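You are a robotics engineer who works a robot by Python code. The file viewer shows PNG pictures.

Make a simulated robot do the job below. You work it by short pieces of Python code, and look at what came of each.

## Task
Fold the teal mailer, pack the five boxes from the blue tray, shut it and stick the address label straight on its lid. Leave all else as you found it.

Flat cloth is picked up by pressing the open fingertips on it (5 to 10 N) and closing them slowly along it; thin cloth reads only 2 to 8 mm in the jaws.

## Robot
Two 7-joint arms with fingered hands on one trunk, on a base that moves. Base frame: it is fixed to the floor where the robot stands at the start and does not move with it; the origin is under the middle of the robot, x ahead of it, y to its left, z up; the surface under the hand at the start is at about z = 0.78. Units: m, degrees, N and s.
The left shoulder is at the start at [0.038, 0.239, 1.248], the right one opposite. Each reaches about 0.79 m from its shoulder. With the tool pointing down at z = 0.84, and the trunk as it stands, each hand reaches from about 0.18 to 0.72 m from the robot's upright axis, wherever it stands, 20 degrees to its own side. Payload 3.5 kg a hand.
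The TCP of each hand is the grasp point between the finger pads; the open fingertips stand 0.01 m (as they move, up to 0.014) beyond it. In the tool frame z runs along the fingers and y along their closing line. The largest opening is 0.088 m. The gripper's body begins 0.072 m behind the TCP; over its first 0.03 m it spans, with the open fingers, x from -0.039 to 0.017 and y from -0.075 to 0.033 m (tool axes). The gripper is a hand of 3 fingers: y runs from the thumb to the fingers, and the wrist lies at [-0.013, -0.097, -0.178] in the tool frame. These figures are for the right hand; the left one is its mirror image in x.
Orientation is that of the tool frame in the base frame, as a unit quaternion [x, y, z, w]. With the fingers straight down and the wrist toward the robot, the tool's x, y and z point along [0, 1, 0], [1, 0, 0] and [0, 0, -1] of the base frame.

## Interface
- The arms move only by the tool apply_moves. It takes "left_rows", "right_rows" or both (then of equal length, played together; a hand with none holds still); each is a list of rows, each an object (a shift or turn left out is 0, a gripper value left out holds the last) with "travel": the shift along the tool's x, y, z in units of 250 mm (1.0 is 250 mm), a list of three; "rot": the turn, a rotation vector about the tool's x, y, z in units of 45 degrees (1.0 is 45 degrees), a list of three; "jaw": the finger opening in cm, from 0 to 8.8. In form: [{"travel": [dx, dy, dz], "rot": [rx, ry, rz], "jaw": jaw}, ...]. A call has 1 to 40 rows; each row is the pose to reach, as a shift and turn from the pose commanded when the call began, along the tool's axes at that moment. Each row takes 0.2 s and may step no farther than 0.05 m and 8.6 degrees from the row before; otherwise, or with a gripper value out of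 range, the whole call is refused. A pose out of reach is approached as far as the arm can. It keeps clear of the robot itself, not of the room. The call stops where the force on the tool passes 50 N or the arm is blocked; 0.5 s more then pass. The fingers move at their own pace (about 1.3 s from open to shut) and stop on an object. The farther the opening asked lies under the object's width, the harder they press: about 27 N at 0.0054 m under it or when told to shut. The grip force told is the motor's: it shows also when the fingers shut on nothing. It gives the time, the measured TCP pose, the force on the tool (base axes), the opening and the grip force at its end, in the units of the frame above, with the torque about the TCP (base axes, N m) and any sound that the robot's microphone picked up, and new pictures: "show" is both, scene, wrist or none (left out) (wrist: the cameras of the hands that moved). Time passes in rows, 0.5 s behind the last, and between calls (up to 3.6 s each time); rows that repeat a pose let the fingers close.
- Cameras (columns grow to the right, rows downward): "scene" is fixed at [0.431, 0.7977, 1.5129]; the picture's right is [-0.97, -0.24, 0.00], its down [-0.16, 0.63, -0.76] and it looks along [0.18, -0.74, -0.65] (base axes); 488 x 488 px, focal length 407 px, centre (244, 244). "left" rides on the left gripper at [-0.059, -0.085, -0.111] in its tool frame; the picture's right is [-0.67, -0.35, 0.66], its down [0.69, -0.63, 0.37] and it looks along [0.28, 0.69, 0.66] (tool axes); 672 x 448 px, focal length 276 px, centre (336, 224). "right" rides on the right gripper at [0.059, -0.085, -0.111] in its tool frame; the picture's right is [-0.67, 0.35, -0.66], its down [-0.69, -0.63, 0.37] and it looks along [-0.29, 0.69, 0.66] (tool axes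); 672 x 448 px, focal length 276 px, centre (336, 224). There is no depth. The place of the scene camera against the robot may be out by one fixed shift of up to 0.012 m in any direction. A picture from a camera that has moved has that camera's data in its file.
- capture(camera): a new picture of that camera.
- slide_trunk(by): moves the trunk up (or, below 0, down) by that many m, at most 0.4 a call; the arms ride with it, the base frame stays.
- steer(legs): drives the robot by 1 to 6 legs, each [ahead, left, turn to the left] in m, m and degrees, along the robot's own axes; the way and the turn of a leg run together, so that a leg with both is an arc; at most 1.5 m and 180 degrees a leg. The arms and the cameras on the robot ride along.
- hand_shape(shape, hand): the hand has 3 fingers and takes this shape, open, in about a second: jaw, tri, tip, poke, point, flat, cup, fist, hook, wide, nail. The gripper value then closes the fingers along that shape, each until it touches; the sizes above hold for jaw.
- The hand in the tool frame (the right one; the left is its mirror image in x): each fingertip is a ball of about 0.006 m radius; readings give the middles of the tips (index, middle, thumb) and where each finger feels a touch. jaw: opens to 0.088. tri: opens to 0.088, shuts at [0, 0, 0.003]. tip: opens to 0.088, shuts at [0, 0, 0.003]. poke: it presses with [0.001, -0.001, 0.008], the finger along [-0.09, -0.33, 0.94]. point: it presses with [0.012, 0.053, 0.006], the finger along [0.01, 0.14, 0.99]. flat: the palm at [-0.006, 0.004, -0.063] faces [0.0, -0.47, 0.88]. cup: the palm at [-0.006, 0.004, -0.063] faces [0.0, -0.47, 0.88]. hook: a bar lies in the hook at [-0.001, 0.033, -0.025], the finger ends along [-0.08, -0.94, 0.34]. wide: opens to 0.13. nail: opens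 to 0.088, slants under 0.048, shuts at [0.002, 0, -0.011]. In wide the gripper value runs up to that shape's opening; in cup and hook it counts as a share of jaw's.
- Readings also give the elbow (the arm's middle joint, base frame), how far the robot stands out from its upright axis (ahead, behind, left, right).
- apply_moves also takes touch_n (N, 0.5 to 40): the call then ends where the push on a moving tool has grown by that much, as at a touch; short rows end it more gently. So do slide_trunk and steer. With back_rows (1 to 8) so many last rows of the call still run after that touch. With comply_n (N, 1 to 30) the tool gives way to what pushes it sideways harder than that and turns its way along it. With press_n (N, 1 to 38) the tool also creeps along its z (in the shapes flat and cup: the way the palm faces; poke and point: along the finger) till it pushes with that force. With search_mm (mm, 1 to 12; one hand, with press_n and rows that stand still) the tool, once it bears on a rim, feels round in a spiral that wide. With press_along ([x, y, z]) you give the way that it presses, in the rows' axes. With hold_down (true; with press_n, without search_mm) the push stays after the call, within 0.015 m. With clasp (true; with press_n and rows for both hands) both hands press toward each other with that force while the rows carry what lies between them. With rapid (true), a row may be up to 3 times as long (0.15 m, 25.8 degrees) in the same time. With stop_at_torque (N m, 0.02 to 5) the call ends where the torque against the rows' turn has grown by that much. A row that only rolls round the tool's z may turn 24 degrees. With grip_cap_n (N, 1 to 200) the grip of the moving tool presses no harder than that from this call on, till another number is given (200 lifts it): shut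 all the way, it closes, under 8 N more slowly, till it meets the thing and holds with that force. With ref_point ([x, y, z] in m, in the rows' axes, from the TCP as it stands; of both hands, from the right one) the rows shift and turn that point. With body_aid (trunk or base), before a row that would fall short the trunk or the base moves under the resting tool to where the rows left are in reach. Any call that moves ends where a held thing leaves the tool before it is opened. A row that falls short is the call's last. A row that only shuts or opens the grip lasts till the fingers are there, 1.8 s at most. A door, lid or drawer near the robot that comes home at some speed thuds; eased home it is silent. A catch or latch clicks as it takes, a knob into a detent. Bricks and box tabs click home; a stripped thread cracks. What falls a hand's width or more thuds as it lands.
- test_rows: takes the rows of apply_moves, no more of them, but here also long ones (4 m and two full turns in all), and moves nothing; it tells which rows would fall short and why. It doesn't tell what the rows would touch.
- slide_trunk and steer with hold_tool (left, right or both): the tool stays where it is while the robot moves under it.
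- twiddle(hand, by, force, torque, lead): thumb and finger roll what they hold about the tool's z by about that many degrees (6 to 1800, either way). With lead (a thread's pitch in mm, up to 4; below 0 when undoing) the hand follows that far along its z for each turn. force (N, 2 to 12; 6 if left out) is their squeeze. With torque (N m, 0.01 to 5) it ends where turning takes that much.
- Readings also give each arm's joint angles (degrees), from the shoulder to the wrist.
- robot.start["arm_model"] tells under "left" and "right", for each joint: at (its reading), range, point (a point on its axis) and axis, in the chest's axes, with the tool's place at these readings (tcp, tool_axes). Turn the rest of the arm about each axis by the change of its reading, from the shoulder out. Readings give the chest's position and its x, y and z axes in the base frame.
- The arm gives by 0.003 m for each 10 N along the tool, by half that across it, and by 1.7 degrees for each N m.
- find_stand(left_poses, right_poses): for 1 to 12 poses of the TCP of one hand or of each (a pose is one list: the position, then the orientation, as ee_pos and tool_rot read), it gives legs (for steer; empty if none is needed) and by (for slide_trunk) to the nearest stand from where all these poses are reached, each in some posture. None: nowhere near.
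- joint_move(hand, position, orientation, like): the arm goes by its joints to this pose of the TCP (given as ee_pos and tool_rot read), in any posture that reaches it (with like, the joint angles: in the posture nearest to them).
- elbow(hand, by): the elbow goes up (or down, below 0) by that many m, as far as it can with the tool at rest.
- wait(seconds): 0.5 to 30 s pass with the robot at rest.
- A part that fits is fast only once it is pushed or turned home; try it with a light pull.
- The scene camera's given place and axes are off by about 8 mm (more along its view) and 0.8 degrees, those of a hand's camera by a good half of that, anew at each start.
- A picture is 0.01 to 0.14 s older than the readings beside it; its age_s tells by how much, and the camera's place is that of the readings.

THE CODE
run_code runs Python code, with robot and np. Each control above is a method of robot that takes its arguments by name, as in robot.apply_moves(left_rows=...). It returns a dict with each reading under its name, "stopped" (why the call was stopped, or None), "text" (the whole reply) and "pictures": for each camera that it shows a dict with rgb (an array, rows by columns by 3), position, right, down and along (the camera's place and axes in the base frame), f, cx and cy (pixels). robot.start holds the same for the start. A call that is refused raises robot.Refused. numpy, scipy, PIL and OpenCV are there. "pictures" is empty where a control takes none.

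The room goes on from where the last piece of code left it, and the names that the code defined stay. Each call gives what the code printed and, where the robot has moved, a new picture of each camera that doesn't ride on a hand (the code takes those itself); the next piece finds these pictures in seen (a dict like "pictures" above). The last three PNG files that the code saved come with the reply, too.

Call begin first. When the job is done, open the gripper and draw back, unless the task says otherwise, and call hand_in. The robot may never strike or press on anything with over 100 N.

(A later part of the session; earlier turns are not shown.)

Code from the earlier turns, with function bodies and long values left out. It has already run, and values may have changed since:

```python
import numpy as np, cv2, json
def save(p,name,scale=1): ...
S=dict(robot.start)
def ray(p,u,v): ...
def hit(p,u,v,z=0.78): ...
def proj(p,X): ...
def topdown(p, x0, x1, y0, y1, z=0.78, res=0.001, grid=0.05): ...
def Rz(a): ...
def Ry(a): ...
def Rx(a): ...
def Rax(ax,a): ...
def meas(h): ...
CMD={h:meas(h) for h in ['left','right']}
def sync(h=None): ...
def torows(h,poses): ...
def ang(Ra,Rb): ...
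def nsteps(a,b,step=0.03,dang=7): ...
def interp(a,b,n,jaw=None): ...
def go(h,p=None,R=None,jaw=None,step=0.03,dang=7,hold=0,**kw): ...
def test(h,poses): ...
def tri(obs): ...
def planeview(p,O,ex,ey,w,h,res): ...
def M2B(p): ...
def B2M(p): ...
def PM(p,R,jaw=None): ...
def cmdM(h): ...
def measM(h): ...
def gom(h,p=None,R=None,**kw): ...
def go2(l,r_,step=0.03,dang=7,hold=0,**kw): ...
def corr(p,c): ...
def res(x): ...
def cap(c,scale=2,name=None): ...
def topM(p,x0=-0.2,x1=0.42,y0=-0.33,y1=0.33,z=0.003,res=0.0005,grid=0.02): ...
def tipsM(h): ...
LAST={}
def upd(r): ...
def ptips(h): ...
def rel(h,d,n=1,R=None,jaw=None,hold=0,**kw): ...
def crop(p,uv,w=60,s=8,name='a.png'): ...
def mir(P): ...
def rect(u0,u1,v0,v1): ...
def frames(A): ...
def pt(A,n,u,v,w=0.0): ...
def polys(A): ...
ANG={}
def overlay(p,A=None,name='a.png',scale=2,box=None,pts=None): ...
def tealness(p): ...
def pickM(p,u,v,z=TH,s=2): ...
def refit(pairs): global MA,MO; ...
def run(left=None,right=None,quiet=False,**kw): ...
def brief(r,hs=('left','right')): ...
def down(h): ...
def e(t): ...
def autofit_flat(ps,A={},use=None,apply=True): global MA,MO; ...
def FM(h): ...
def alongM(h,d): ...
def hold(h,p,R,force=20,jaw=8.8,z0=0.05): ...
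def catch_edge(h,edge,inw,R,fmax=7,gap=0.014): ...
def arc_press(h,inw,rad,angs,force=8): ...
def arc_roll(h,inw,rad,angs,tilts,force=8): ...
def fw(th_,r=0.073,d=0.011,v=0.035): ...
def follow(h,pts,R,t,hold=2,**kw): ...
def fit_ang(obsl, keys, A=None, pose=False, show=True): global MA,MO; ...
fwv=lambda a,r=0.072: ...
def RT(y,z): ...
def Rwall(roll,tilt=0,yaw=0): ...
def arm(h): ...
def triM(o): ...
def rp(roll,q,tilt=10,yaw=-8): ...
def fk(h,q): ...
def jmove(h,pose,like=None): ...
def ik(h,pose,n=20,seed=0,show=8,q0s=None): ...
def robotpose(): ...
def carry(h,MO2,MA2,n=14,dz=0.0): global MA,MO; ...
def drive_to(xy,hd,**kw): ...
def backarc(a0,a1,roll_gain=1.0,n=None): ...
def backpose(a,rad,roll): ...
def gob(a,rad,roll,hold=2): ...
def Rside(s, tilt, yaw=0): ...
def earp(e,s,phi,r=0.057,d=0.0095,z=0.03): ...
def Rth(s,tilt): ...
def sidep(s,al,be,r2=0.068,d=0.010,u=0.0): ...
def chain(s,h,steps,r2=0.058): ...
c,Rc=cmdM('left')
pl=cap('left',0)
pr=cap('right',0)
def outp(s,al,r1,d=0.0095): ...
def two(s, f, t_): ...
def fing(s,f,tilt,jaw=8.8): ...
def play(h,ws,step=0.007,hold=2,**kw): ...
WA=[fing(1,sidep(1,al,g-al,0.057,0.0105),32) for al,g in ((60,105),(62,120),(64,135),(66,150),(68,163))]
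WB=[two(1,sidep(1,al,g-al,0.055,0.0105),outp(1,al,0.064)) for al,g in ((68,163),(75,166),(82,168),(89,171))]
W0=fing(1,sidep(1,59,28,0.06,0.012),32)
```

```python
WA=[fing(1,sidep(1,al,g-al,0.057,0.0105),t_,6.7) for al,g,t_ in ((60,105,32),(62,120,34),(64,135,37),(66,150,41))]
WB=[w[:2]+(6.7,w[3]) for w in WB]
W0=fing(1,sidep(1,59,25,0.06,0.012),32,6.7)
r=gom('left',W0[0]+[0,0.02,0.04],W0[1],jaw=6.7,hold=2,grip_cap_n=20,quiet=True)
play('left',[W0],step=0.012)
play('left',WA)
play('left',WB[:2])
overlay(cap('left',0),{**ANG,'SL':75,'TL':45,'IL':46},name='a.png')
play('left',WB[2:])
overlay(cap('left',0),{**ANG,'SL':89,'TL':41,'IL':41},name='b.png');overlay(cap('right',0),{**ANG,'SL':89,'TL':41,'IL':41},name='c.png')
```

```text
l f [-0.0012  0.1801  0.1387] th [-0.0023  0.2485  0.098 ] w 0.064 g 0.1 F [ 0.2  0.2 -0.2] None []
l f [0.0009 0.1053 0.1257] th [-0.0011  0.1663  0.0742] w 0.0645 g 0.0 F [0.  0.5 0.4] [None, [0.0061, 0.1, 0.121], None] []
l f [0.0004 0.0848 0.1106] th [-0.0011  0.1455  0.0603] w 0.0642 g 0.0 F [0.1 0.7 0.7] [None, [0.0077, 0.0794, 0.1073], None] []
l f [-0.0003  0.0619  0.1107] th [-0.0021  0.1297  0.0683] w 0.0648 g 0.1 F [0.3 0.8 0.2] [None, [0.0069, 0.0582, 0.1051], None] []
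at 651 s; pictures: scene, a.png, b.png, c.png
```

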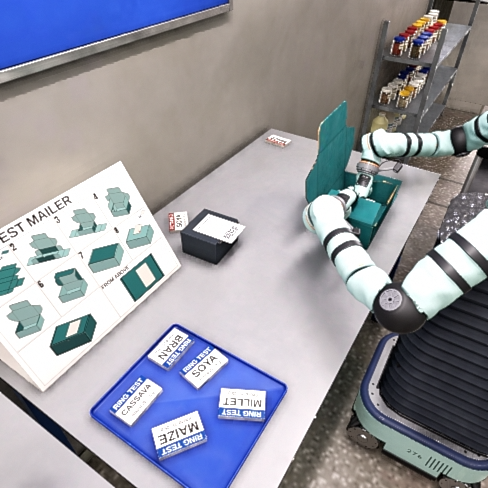

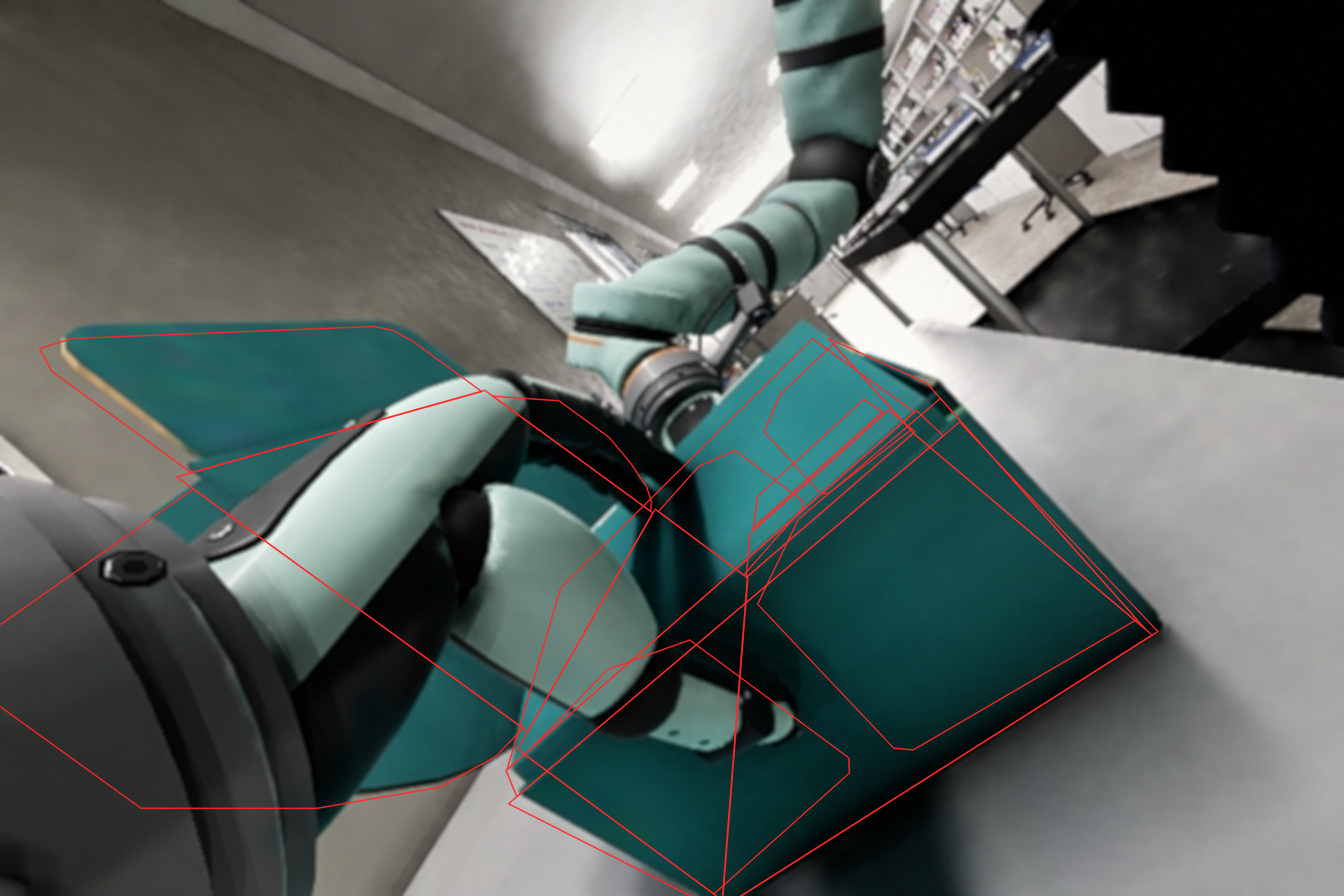

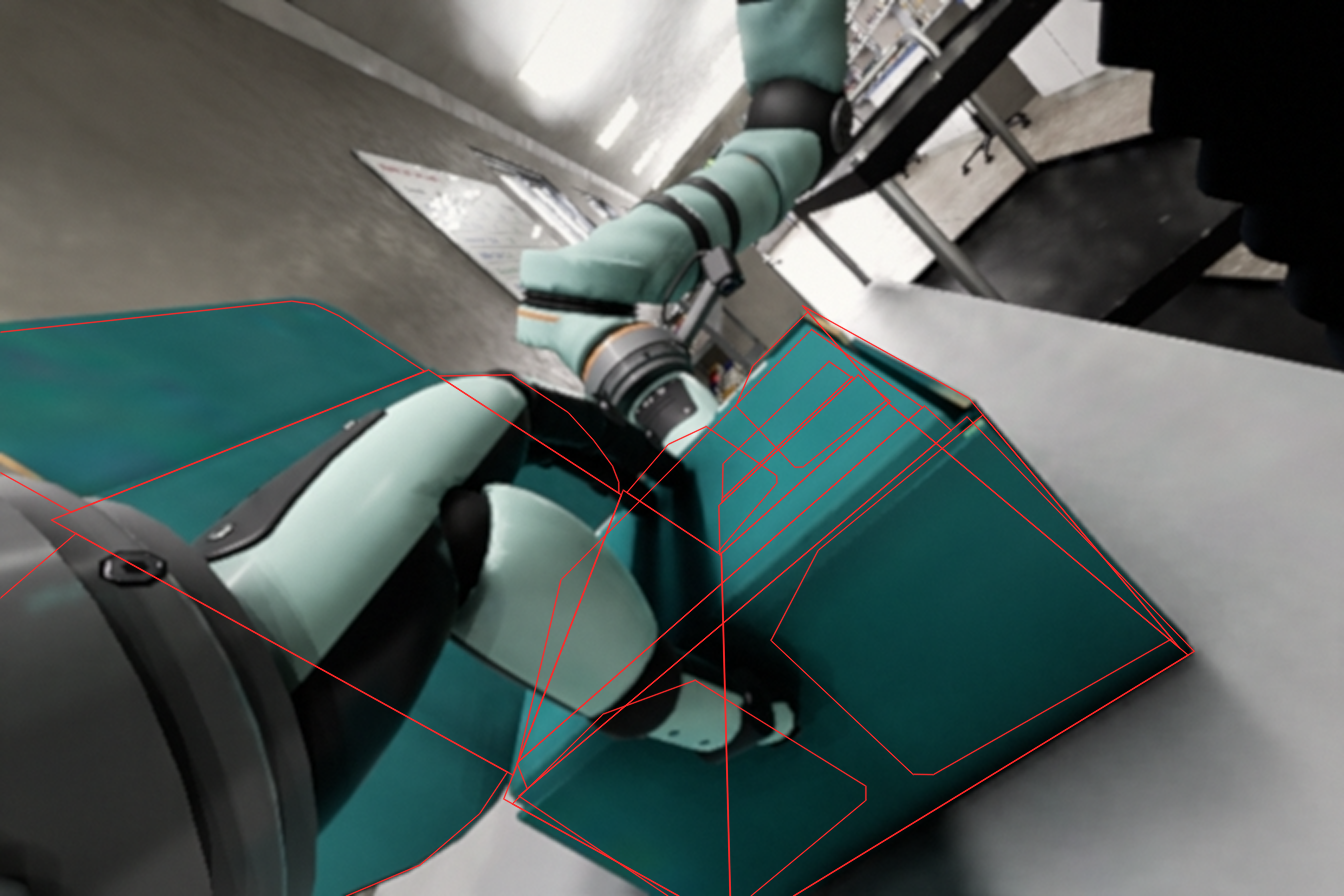

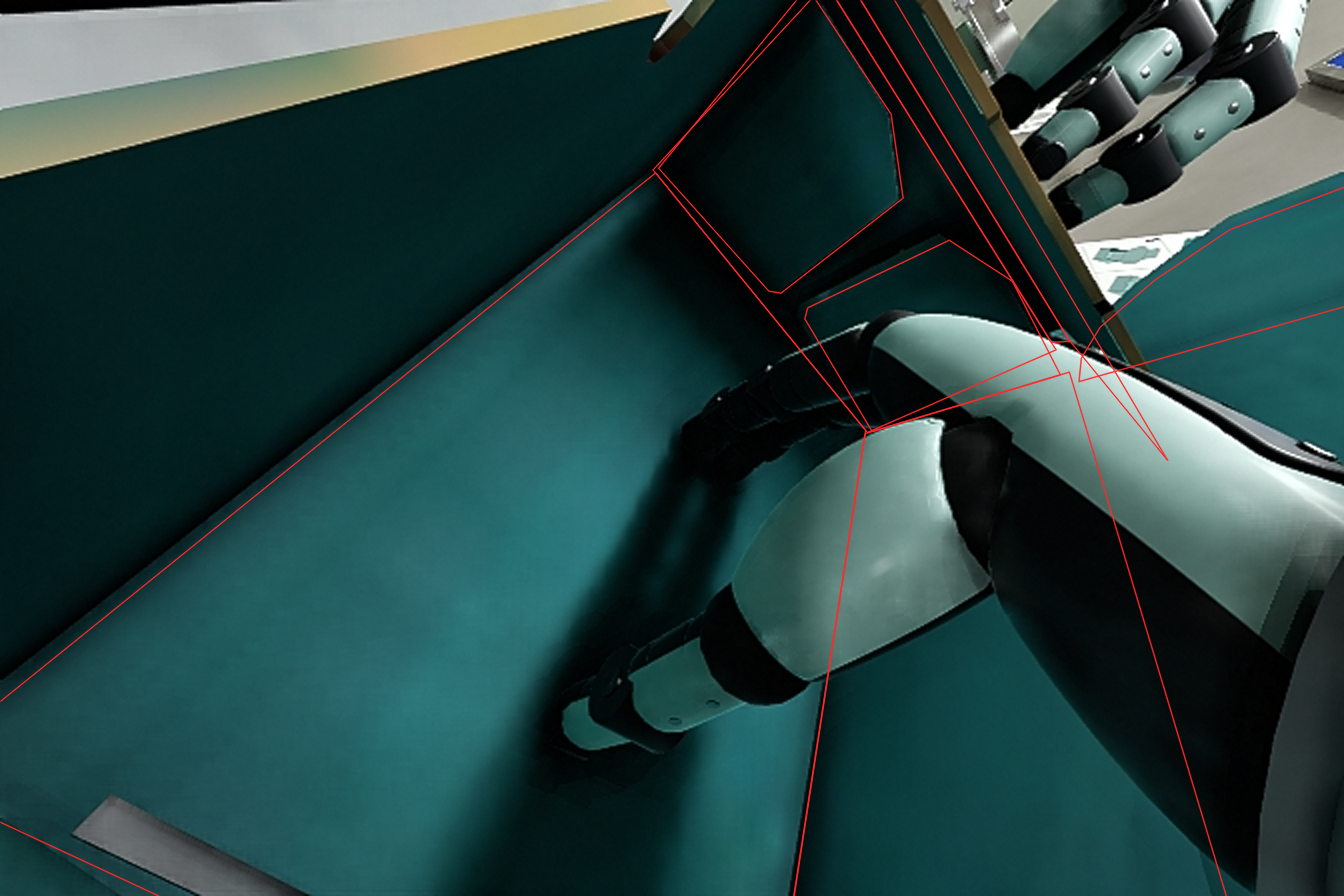

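```python
WC=[two(1,sidep(1,90,g-90,r2,0.0105),outp(1,90,r1,0.009)) for g,r2,r1 in ((185,0.054,0.062),(200,0.052,0.058),(215,0.050,0.053),(230,0.047,0.050),(243,0.045,0.048),(254,0.043,0.046),(263,0.042,0.044))]
for w in WC: print(np.round(w[0],4),round(w[2],1),round(w[3],1))
WC[0]=WC[0][:2]+(6.2,0)
for w in WC[:4]:
    r=play('left',[w],step=0.004,hold=1)
    if np.linalg.norm(FM('left'))>10: break
overlay(cap('left',0),{**ANG,'SL':90,'TL':70,'IL':70},name='b.png');overlay(cap('right',0),{**ANG,'SL':90,'TL':70,'IL':70},name='c.png')
```

```text
[-0.002   0.0927  0.0827] 6.4 24.7
[-0.002   0.0933  0.0736] 5.9 17.6
[-0.002   0.0956  0.0646] 5.2 12.1
[-0.002   0.0996  0.0581] 4.3 6.6
[-0.002   0.1035  0.0537] 3.4 1.8
[-0.002   0.1073  0.0508] 2.6 -0.6
[-0.002   0.1104  0.0485] 2.0 -1.7
l f [0.0024 0.0645 0.0935] th [-0.0004  0.1222  0.0678] w 0.0536 g 1.3 F [-0.9  2.1  1.9] [[-0.0049, 0.0657, 0.0883], None, [0.0006, 0.1183, 0.0672]] []
l f [0.0024 0.0587 0.0824] th [0.0002 0.1264 0.0607] w 0.058 g 0.1 F [-0.5 -0.2  0.9] [[-0.0047, 0.0603, 0.0784], [0.0088, 0.0552, 0.0753], None] []
l f [0.0008 0.0644 0.069 ] th [-0.0017  0.1277  0.0557] w 0.0523 g 0.0 F [ 1.5 -0.5  0.7] [[-0.007, 0.0659, 0.0647], [0.0074, 0.0645, 0.0638], None] []
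l f [0.0006 0.0749 0.059 ] th [-0.0018  0.1233  0.0547] w 0.0387 g 4.7 F [ 0.1 -0.9  0.3] [[-0.0058, 0.0766, 0.0565], [0.0083, 0.0764, 0.0556], [-0.002, 0.1182, 0.0544]] []
at 656 s; pictures: scene, b.png, c.png
```

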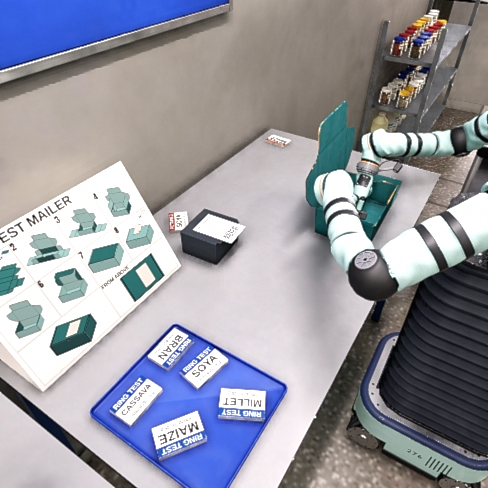

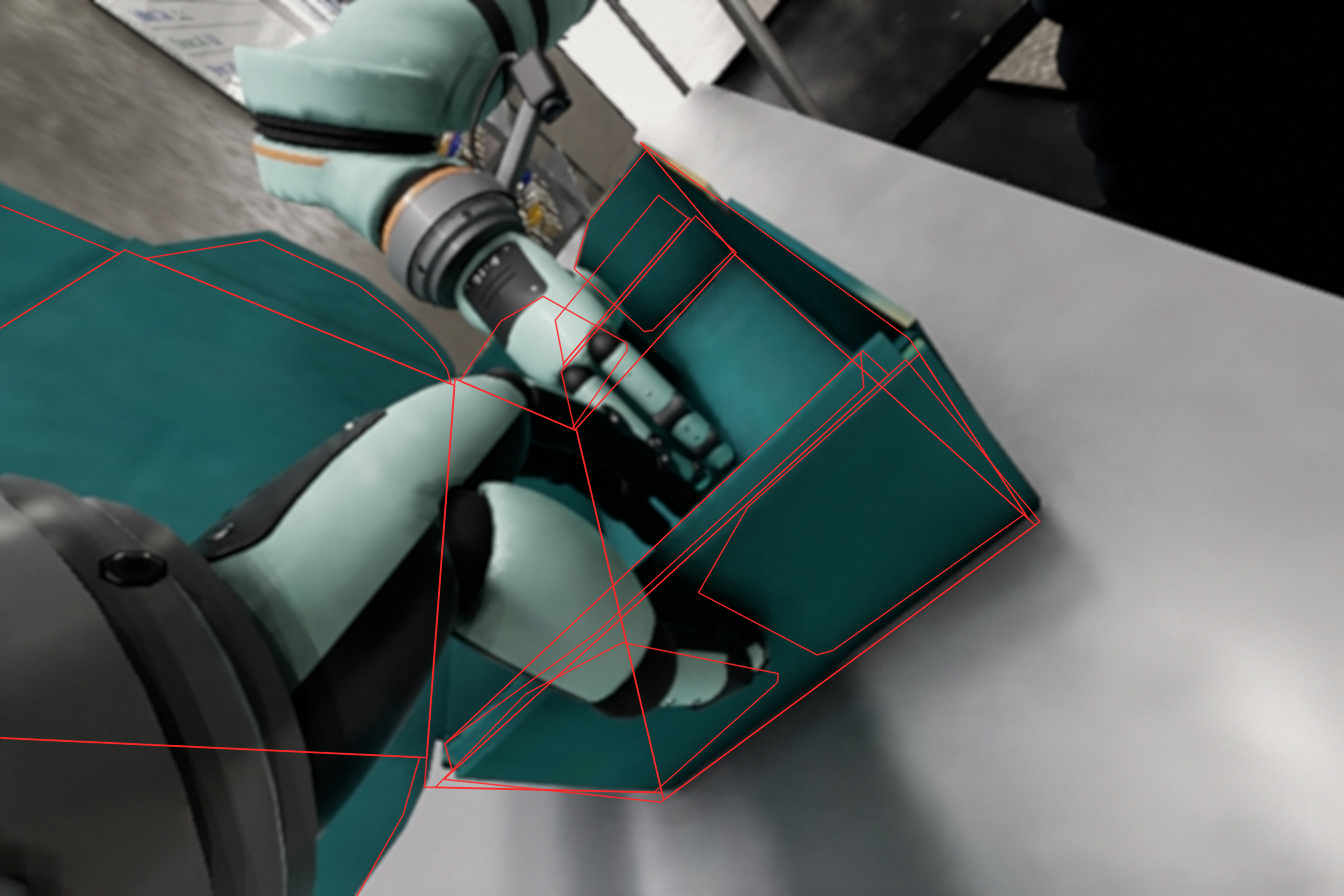

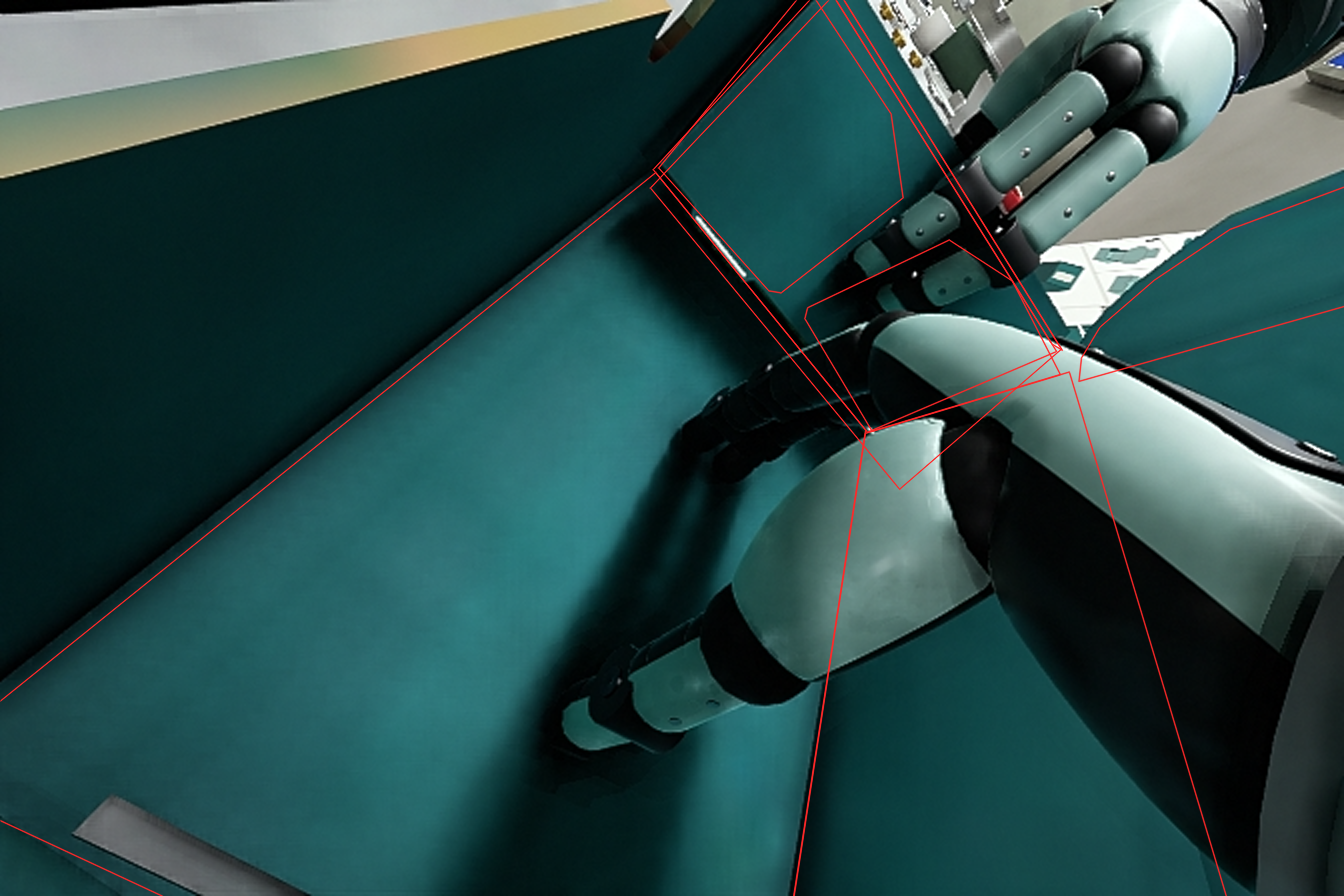

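```python
for w in WC[4:]:
    r=play('left',[(w[0]+[0,0.002,0],)+w[1:]],step=0.003,hold=2); brief(r,('left','right'))
    if np.linalg.norm(FM('left'))>12: break
overlay(cap('right',0),{**ANG,'SL':90,'TL':90,'IL':90},name='c.png'); cap('left',name='a.png');
```

```text
t=658.2 STOP: stopped in row 5 (left hand): the held thing left the tool; the commanded pose is now the measured one | L pM=[-0.0013, 0.1044, 0.0555] FM=[0.6, -2.3, 1.4] w=0.0351 g=0.0 right_still pressing with: 26
l f [0.0013 0.0802 0.0534] th [-0.0015  0.1277  0.052 ] w 0.0351 g 0.0 F [ 0.6 -2.3  1.4] [[-0.0063, 0.084, 0.0496], [0.0081, 0.0846, 0.0499], None] []
t=658.2 STOP: stopped in row 5 (left hand): the held thing left the tool; the commanded pose is now the measured one | L pM=[-0.0013, 0.1044, 0.0555] FM=[0.6, -2.3, 1.4] w=0.0351 g=0.0 | R pM=[-0.0008, -0.0268, 0.0117] FM=[-0.7, 0.1, 24.3] w=0.0740 g=0.5 right_still pressing with: 26
l f [-0.0005  0.0888  0.0477] th [-0.0027  0.126   0.0496] w 0.0261 g 0.1 F [ 0.9 -3.6  1.5] [[-0.0087, 0.0935, 0.0462], [0.0071, 0.0929, 0.0454], None] []
t=659.4 | L pM=[-0.0032, 0.1092, 0.0513] FM=[0.9, -3.6, 1.5] w=0.0261 g=0.1 | R pM=[-0.0007, -0.0269, 0.0117] FM=[-0.2, 0.2, 25.0] w=0.0740 g=1.0 right_still pressing with: 26
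l f [-0.0011  0.0957  0.045 ] th [-0.0037  0.1207  0.0479] w 0.0198 g 5.4 F [ 0.8 -3.   0. ] [[-0.0081, 0.0992, 0.0445], [0.0061, 0.0987, 0.0444], [-0.0033, 0.1166, 0.0495]] []
t=660.7 | L pM=[-0.0028, 0.112, 0.0486] FM=[0.8, -3.0, 0.0] w=0.0198 g=5.4 | R pM=[-0.0007, -0.0269, 0.0117] FM=[-0.7, -0.2, 24.5] w=0.0740 g=0.8 right_still pressing with: 26
at 661 s; pictures: scene, c.png, a.png
```

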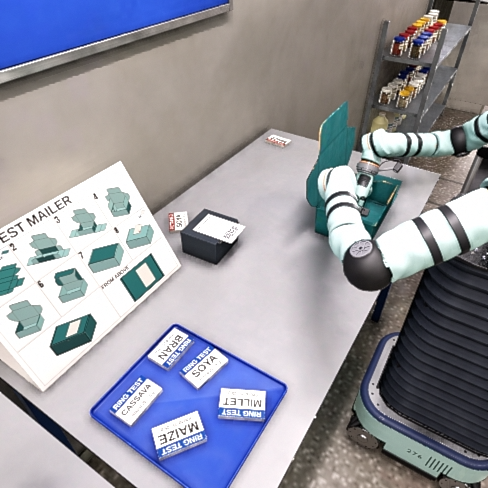

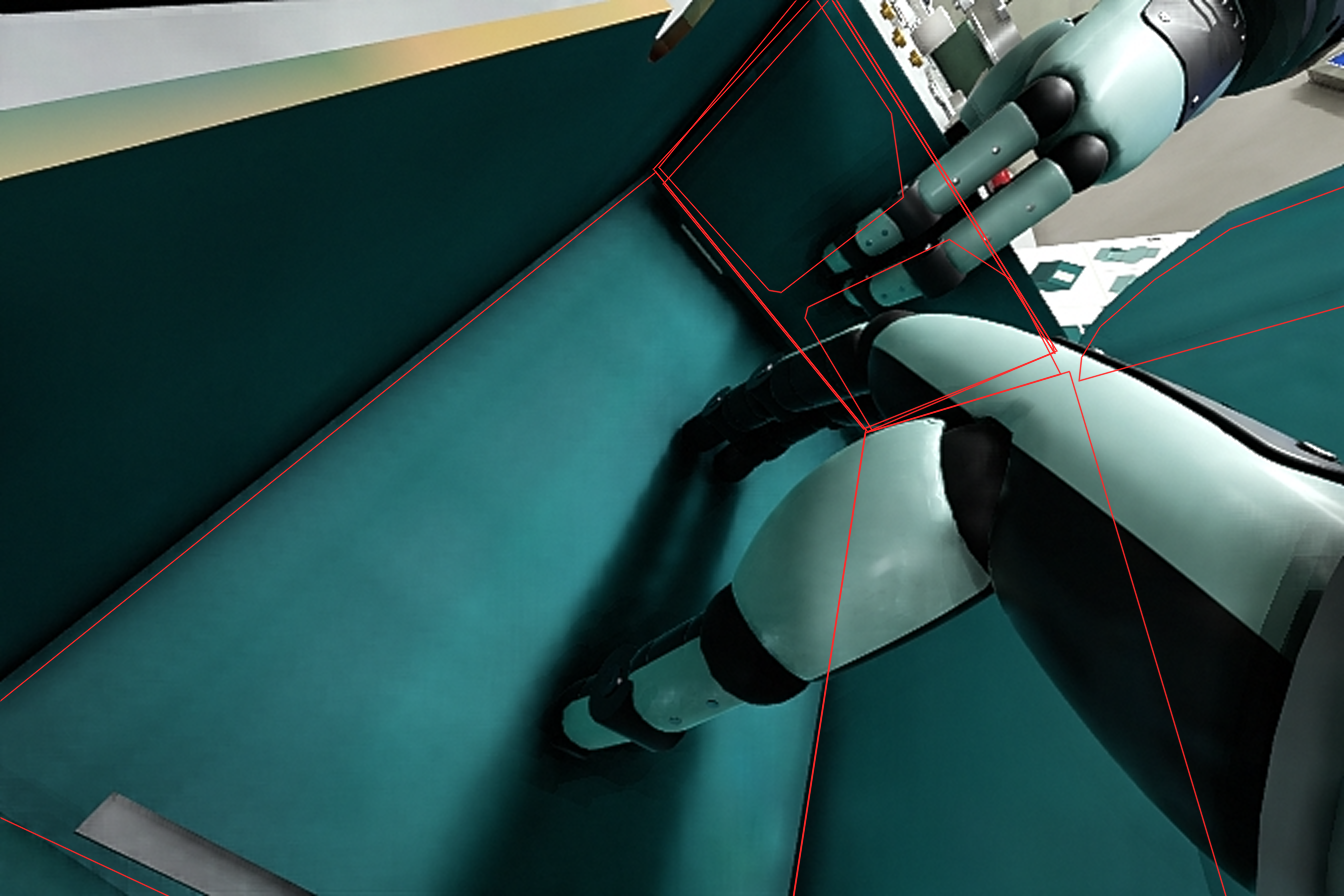

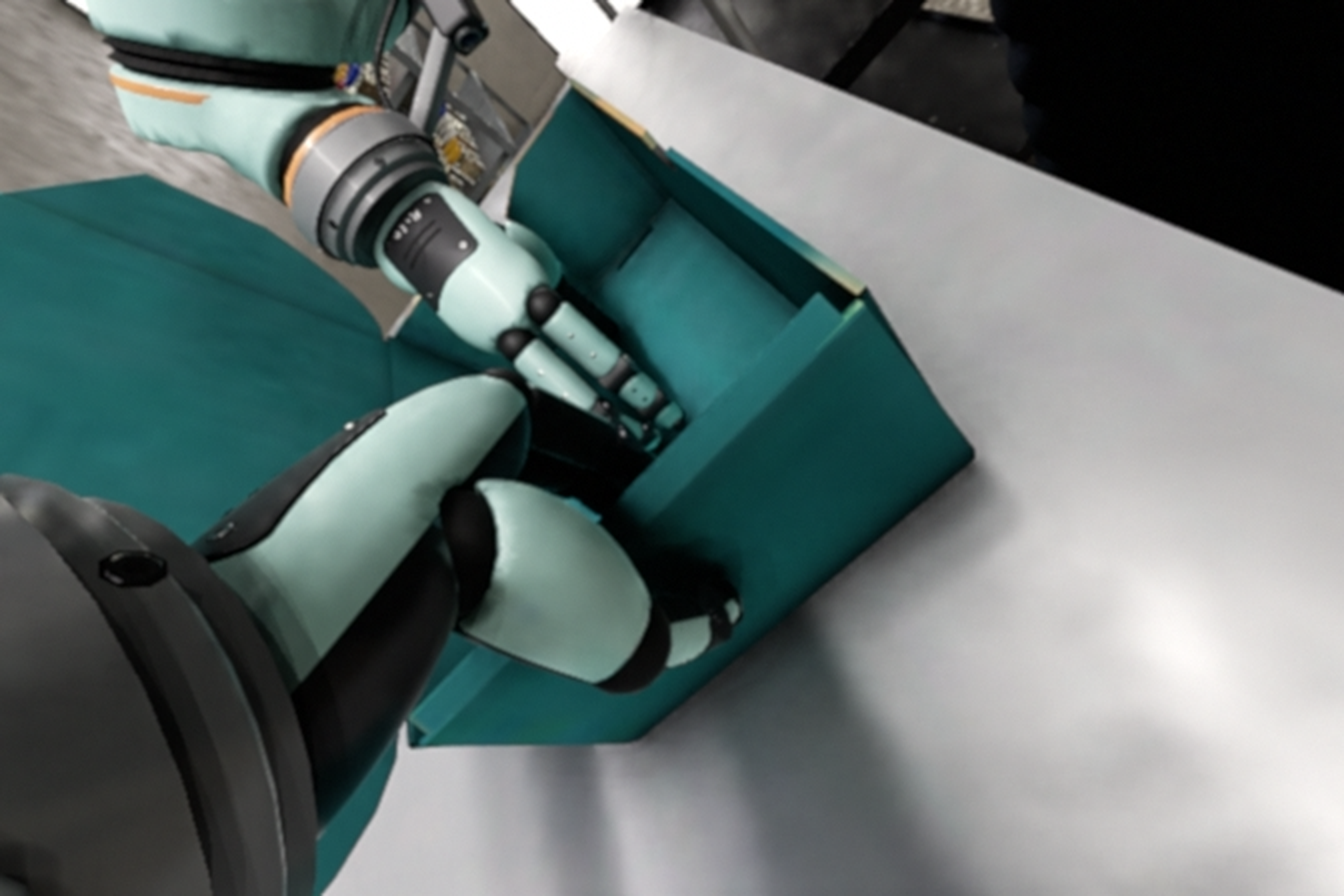

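```python
r=rel('left',(0,0.003,-0.001),n=3,jaw=1.4,hold=3); print(r['text'])
ptips('left')
cap('right',name='c.png');
```

```text
t=662.6 | L pM=[-0.0031, 0.1139, 0.0476] FM=[0.4, -4.5, 0.2] w=0.0158 g=9.8 right_still pressing with: 26
time_s: 662.6
left_ee_pos: [0.3607, -0.127, 0.8281]
left_tool_rot: [0.987, -0.159, 0.001, -0.014]
left_wrist_force: [-1.4, -4.4, -0.3]
left_mean force: [-1.01, -4.41, 0.25]
left_ft_torque: [-0.01, 0.02, 0.05]
left_width: 0.0158
left_gripper_force: 9.8
left_shape: jaw
left_fingertips: [[-0.0055, 0.0142, 0.0034], [0.0088, 0.0155, 0.0033], [-0.0006, -0.007, 0.0002]]
left_touch: [[-0.0054, 0.0105, 0.0042], [0.0097, 0.0117, 0.0024], [-0.0007, -0.0031, -0.0014]]
left_joint angles: [48.7, 46.4, -55.8, 106.3, 97.5, -69.5, -13.4]
left_elbow: [0.3289, 0.2359, 1.0236]
right_ee_pos: [0.3194, -0.2617, 0.7922]
right_tool_rot: [0.155, 0.988, 0.004, 0.005]
right_wrist_force: [0.2, 0.5, 25.0]
right_mean force: [-0.01, 0.68, 24.32]
right_still pressing with: 26
right_ft_torque: [0.15, -0.13, 0.0]
right_width: 0.074
right_gripper_force: 0.8
right_shape: jaw
right_fingertips: [[0.0046, 0.0428, 0.004], [-0.0085, 0.0415, 0.0027], [-0.0008, -0.0441, 0.0025]]
right_touch: [[0.0072, 0.0449, 0.0088], [-0.007, 0.042, 0.009], [0.0014, -0.0485, 0.008]]
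right_joint angles: [34.3, 32.4, -39.2, 100.0, 91.9, -83.6, -20.1]
right_elbow: [0.0415, -0.486, 0.9474]
left joints allow a turn about the tool's z of: [230.0, -140.0]
trunk travel left (down, up): [-0.248, 0.207]
robot x, y, heading: [-0.0483, -0.067, -18.3]
stands out: [0.474, 0.262, 0.478, 0.442]
chest position: [-0.0418, -0.0733, 1.1706]
chest axes: [[0.9424, -0.3141, -0.1147], [0.3162, 0.9487, 0.0003], [0.1087, -0.0365, 0.9934]]
left tips [[-0.0087, 0.0999, 0.0438], [0.0056, 0.0985, 0.0438], [-0.0037, 0.121, 0.0476]] touch [[-0.0086, 0.1036, 0.0431], [0.0065, 0.1023, 0.0448], [-0.0038, 0.117, 0.0491]]
at 663 s; pictures: scene, c.png
```

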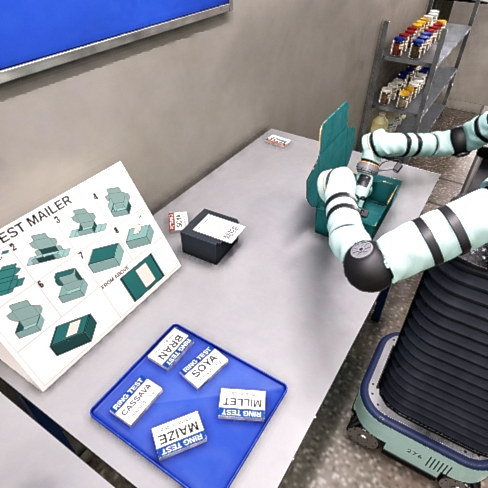

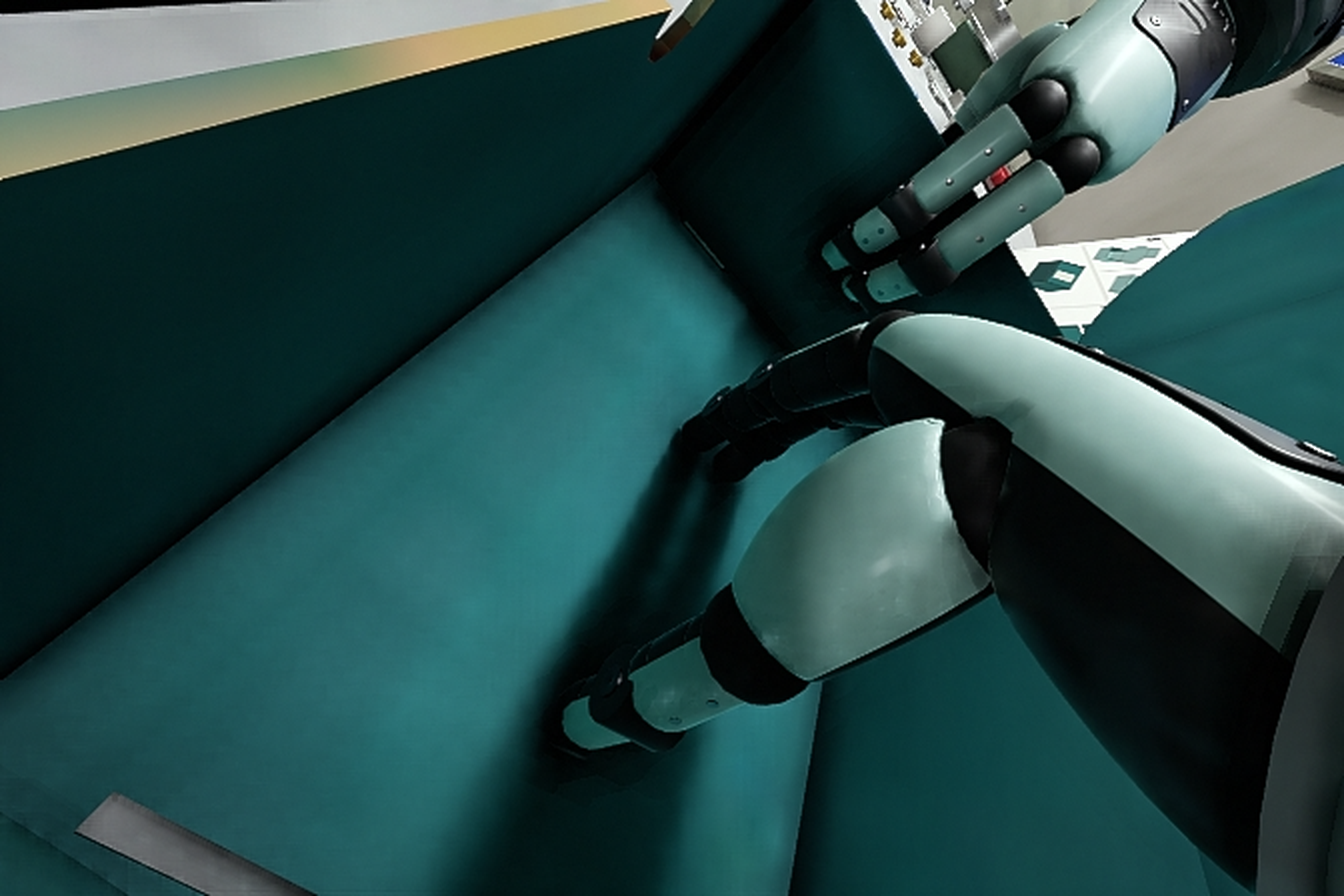

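```python
import inspect
r=robot.wait(seconds=0.5); upd(r); print(r['text'])
p1=cap('scene');p2=cap('left');p3=cap('right')
```

```text
time_s: 663.1
left_ee_pos: [0.3606, -0.1269, 0.8279]
left_tool_rot: [0.987, -0.159, 0.001, -0.014]
left_wrist_force: [-2.3, -3.9, 0.3]
left_mean force: [-1.61, -4.85, -0.06]
left_ft_torque: [-0.02, 0.01, -0.03]
left_width: 0.0162
left_gripper_force: 14.4
left_shape: jaw
left_fingertips: [[-0.0055, 0.0142, 0.0034], [0.0102, 0.0142, 0.0029], [-0.0006, -0.007, 0.0002]]
left_touch: [[-0.0055, 0.0108, 0.0041], [0.0105, 0.0092, 0.0028], [0.0, -0.0026, 0.0001]]
left_joint angles: [48.6, 46.4, -55.8, 106.3, 97.4, -69.5, -13.4]
left_elbow: [0.3289, 0.2359, 1.0236]
right_ee_pos: [0.3194, -0.2617, 0.7922]
right_tool_rot: [0.155, 0.988, 0.004, 0.005]
right_wrist_force: [0.3, -0.6, 24.8]
right_mean force: [0.0, 0.48, 24.73]
right_still pressing with: 26
right_ft_torque: [0.2, -0.12, -0.04]
right_width: 0.074
right_gripper_force: 0.3
right_shape: jaw
right_fingertips: [[0.0046, 0.0428, 0.004], [-0.0085, 0.0415, 0.0027], [-0.0008, -0.0441, 0.0025]]
right_touch: [[0.0069, 0.0449, 0.0097], [-0.0072, 0.0418, 0.0093], [0.0018, -0.0491, 0.008]]
right_joint angles: [34.3, 32.4, -39.2, 100.0, 91.9, -83.6, -20.1]
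right_elbow: [0.0415, -0.486, 0.9474]
trunk travel left (down, up): [-0.248, 0.207]
robot x, y, heading: [-0.0483, -0.067, -18.3]
stands out: [0.474, 0.262, 0.478, 0.442]
chest position: [-0.0418, -0.0733, 1.1705]
chest axes: [[0.9424, -0.3141, -0.1147], [0.3162, 0.9487, 0.0003], [0.1087, -0.0365, 0.9934]]
at 663 s; pictures: scene, scene.png, left.png, right.png
```

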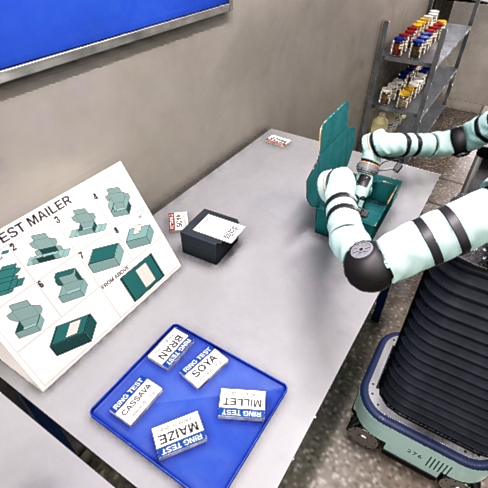

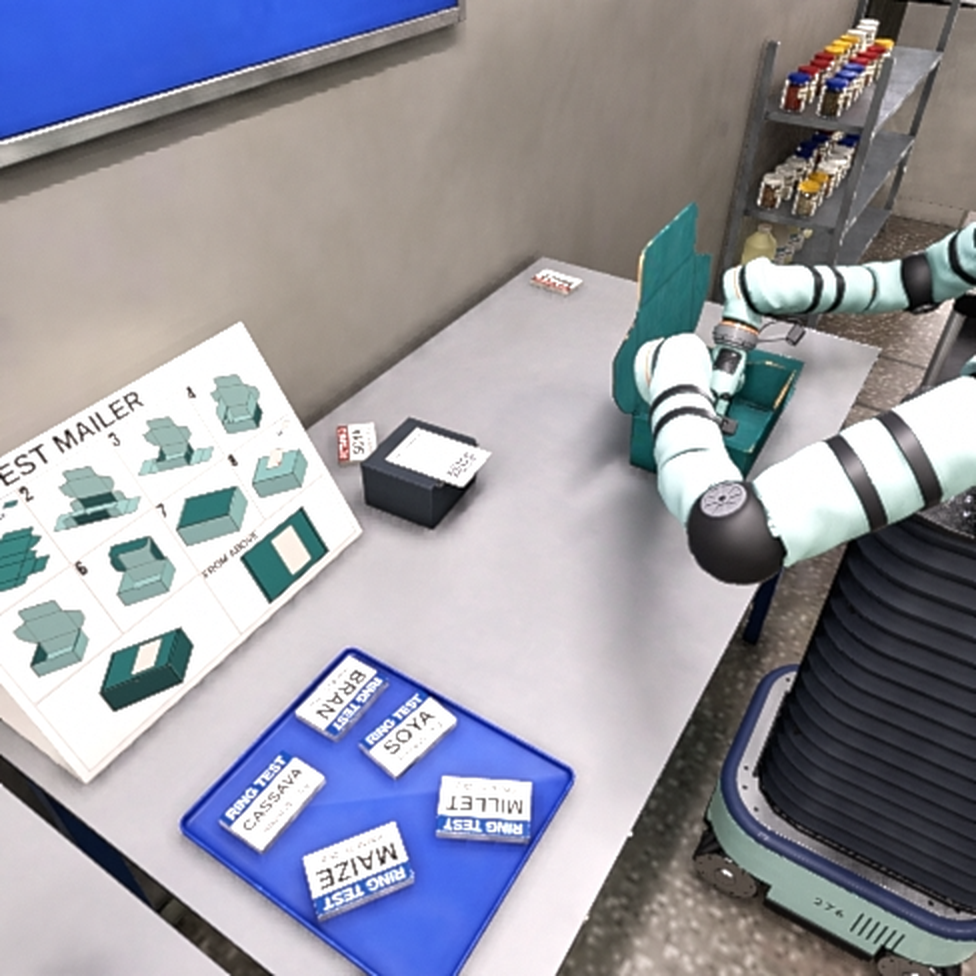

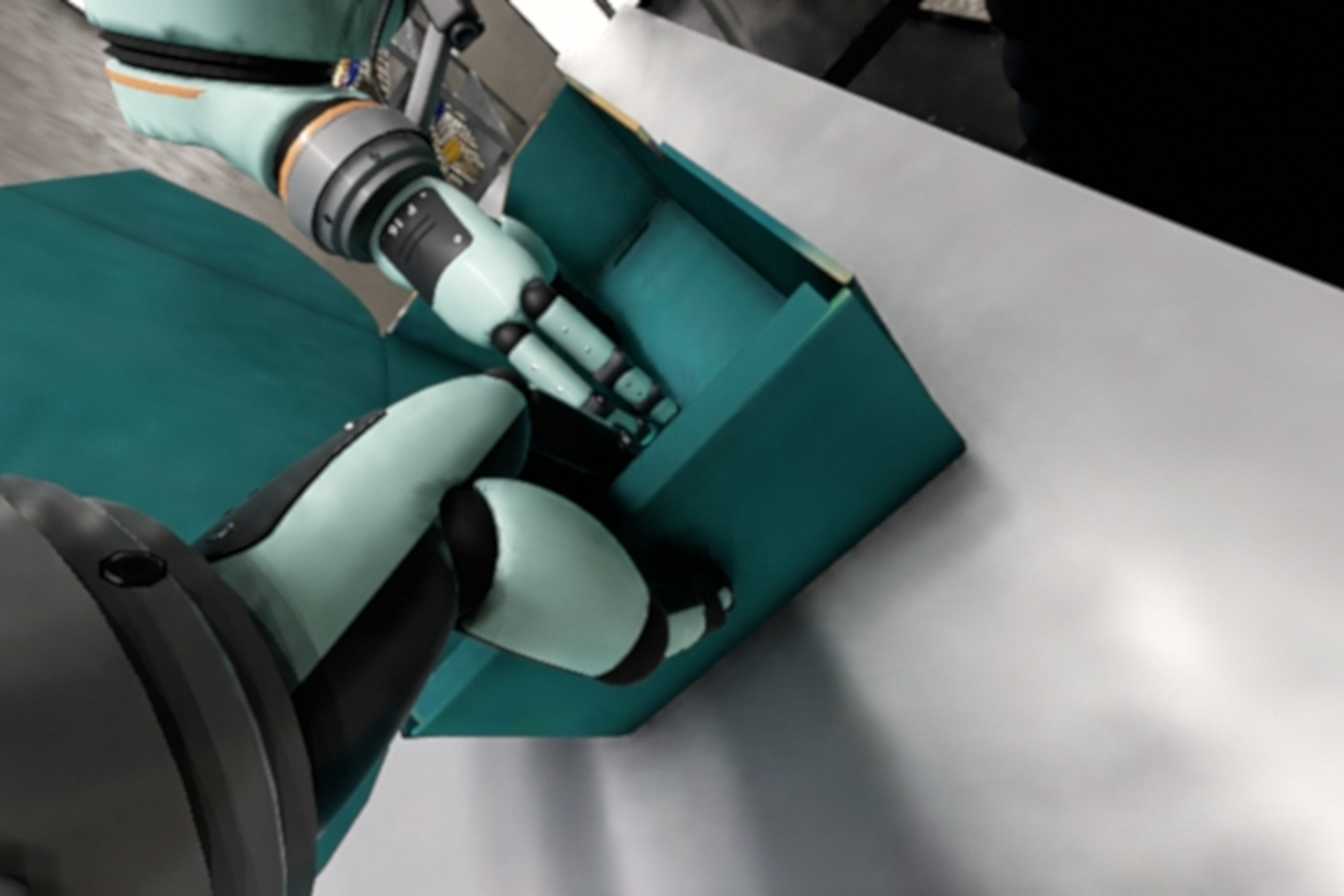

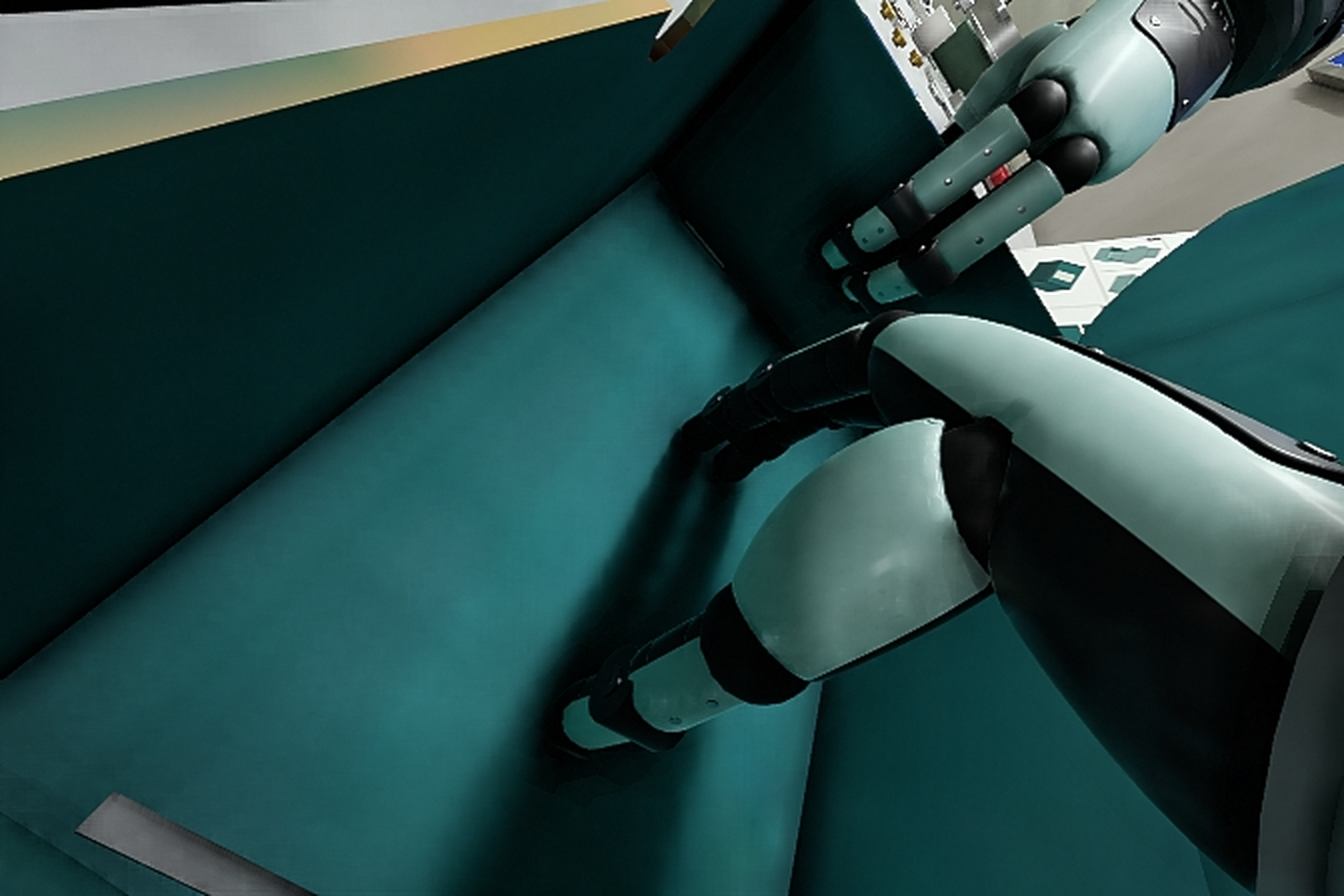

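```python
print(measM('left')[0], cmdM('left')[0]); ptips('left')
r=rel('left',[0,0.0015,0],n=1,jaw=1.0,hold=4)
print(r['text'][:900]); ptips('left')
```

```text
[-0.00325817  0.1140087   0.0474    ] [-0.002       0.11542761  0.0475244 ]
left tips [[-0.0088, 0.0999, 0.0436], [0.0069, 0.0998, 0.0441], [-0.0038, 0.121, 0.0474]] touch [[-0.0088, 0.1034, 0.043], [0.0072, 0.1048, 0.0443], [-0.0032, 0.1166, 0.0474]]
t=664.8 | L pM=[-0.0024, 0.1156, 0.0469] FM=[0.3, -4.9, 0.0] w=0.0124 g=13.1 right_still pressing with: 26
time_s: 664.8
left_ee_pos: [0.3619, -0.1257, 0.8274]
left_tool_rot: [0.987, -0.159, 0.0, -0.014]
left_wrist_force: [-2.3, -5.2, 0.2]
left_mean force: [-1.2, -4.72, 0.03]
left_ft_torque: [-0.01, 0.0, -0.03]
left_width: 0.0124
left_gripper_force: 13.1
left_shape: jaw
left_fingertips: [[-0.0053, 0.0128, 0.0025], [0.0106, 0.013, 0.0033], [-0.001, -0.0055, 0.0001]]
left_touch: [[-0.0053, 0.0091, 0.0033], [0.0099, 0.0091, 0.0032], [0.0001, -0.0011, 0.0005]]
left_joint angles: [48.5, 46.6, -55.8, 106.3, 97.6, -69.5, -13.7]
left_elbow: [0.328, 0.2365, 1.0245]
right_ee_pos: [0.3194, -0.2618, 0.7922]
right_tool_rot: [0.156, 0.988, 0.004, 0.003]
right_wrist_force: [0.7, 0.8, 24.9]
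right_mean force: [-0.21, 0.4, 24.83]
right_still pressing with: 26
right_ft_torque: [0.12, -0.11, 0.0]
right_width: 0.074
right_gripper_force: 0.2
right_shape: jaw
right_fingertips: [[0.0046, 0.0428, 0.004], [-0.0085, 0.
left tips [[-0.0078, 0.1029, 0.0441], [0.0081, 0.1026, 0.0432], [-0.0034, 0.1211, 0.047]] touch [[-0.0078, 0.1066, 0.0434], [0.0074, 0.1065, 0.0434], [-0.0023, 0.1167, 0.0464]]
at 665 s; pictures: scene
```

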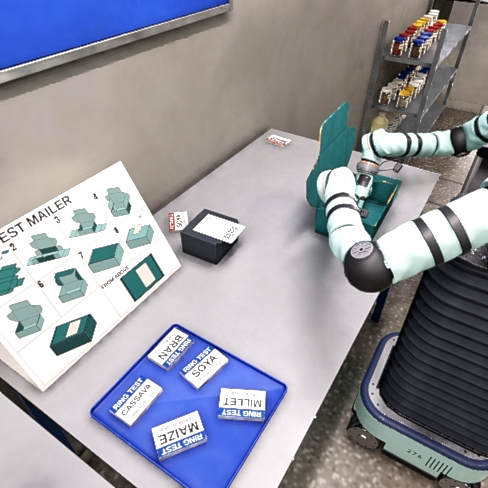

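```python
print(r['text'][900:]); print(r.keys())
p3=cap('right')
from PIL import Image
im=Image.fromarray(p3['rgb']).crop((290,50,450,200)).resize((960,900),Image.LANCZOS)
a=np.array(im).astype(float); a=np.clip((a/255)**0.5*255*1.2,0,255).astype(np.uint8); Image.fromarray(a).save('z.png')
```

```text
0415, 0.0027], [-0.0008, -0.0441, 0.0025]]
right_touch: [[0.0075, 0.045, 0.0087], [-0.0066, 0.043, 0.0088], [0.0023, -0.0495, 0.0083]]
right_joint angles: [34.3, 32.4, -39.2, 100.1, 91.9, -83.6, -20.0]
right_elbow: [0.0415, -0.486, 0.9474]
left joints allow a turn about the tool's z of: [230.0, -140.0]
trunk travel left (down, up): [-0.248, 0.207]
robot x, y, heading: [-0.0483, -0.067, -18.3]
stands out: [0.474, 0.262, 0.479, 0.442]
chest position: [-0.0417, -0.0735, 1.1705]
chest axes: [[0.9424, -0.3141, -0.1148], [0.3162, 0.9487, 0.0004], [0.1088, -0.0367, 0.9934]]
dict_keys(['stopped', 'text', 'time_s', 'left_ee_pos', 'left_tool_rot', 'left_wrist_force', 'left_mean force', 'left_ft_torque', 'left_width', 'left_gripper_force', 'left_shape', 'left_fingertips', 'left_touch', 'left_joint angles', 'left_elbow', 'right_ee_pos', 'right_tool_rot', 'right_wrist_force', 'right_mean force', 'right_still pressing with', 'right_ft_torque', 'right_width', 'right_gripper_force', 'right_shape', 'right_fingertips', 'right_touch', 'right_joint angles', 'right_elbow', "left joints allow a turn about the tool's z of", 'trunk travel left (down, up)', 'robot x, y, heading', 'stands out', 'chest position', 'chest axes', 'pictures'])
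at 665 s; pictures: right.png, z.png
```

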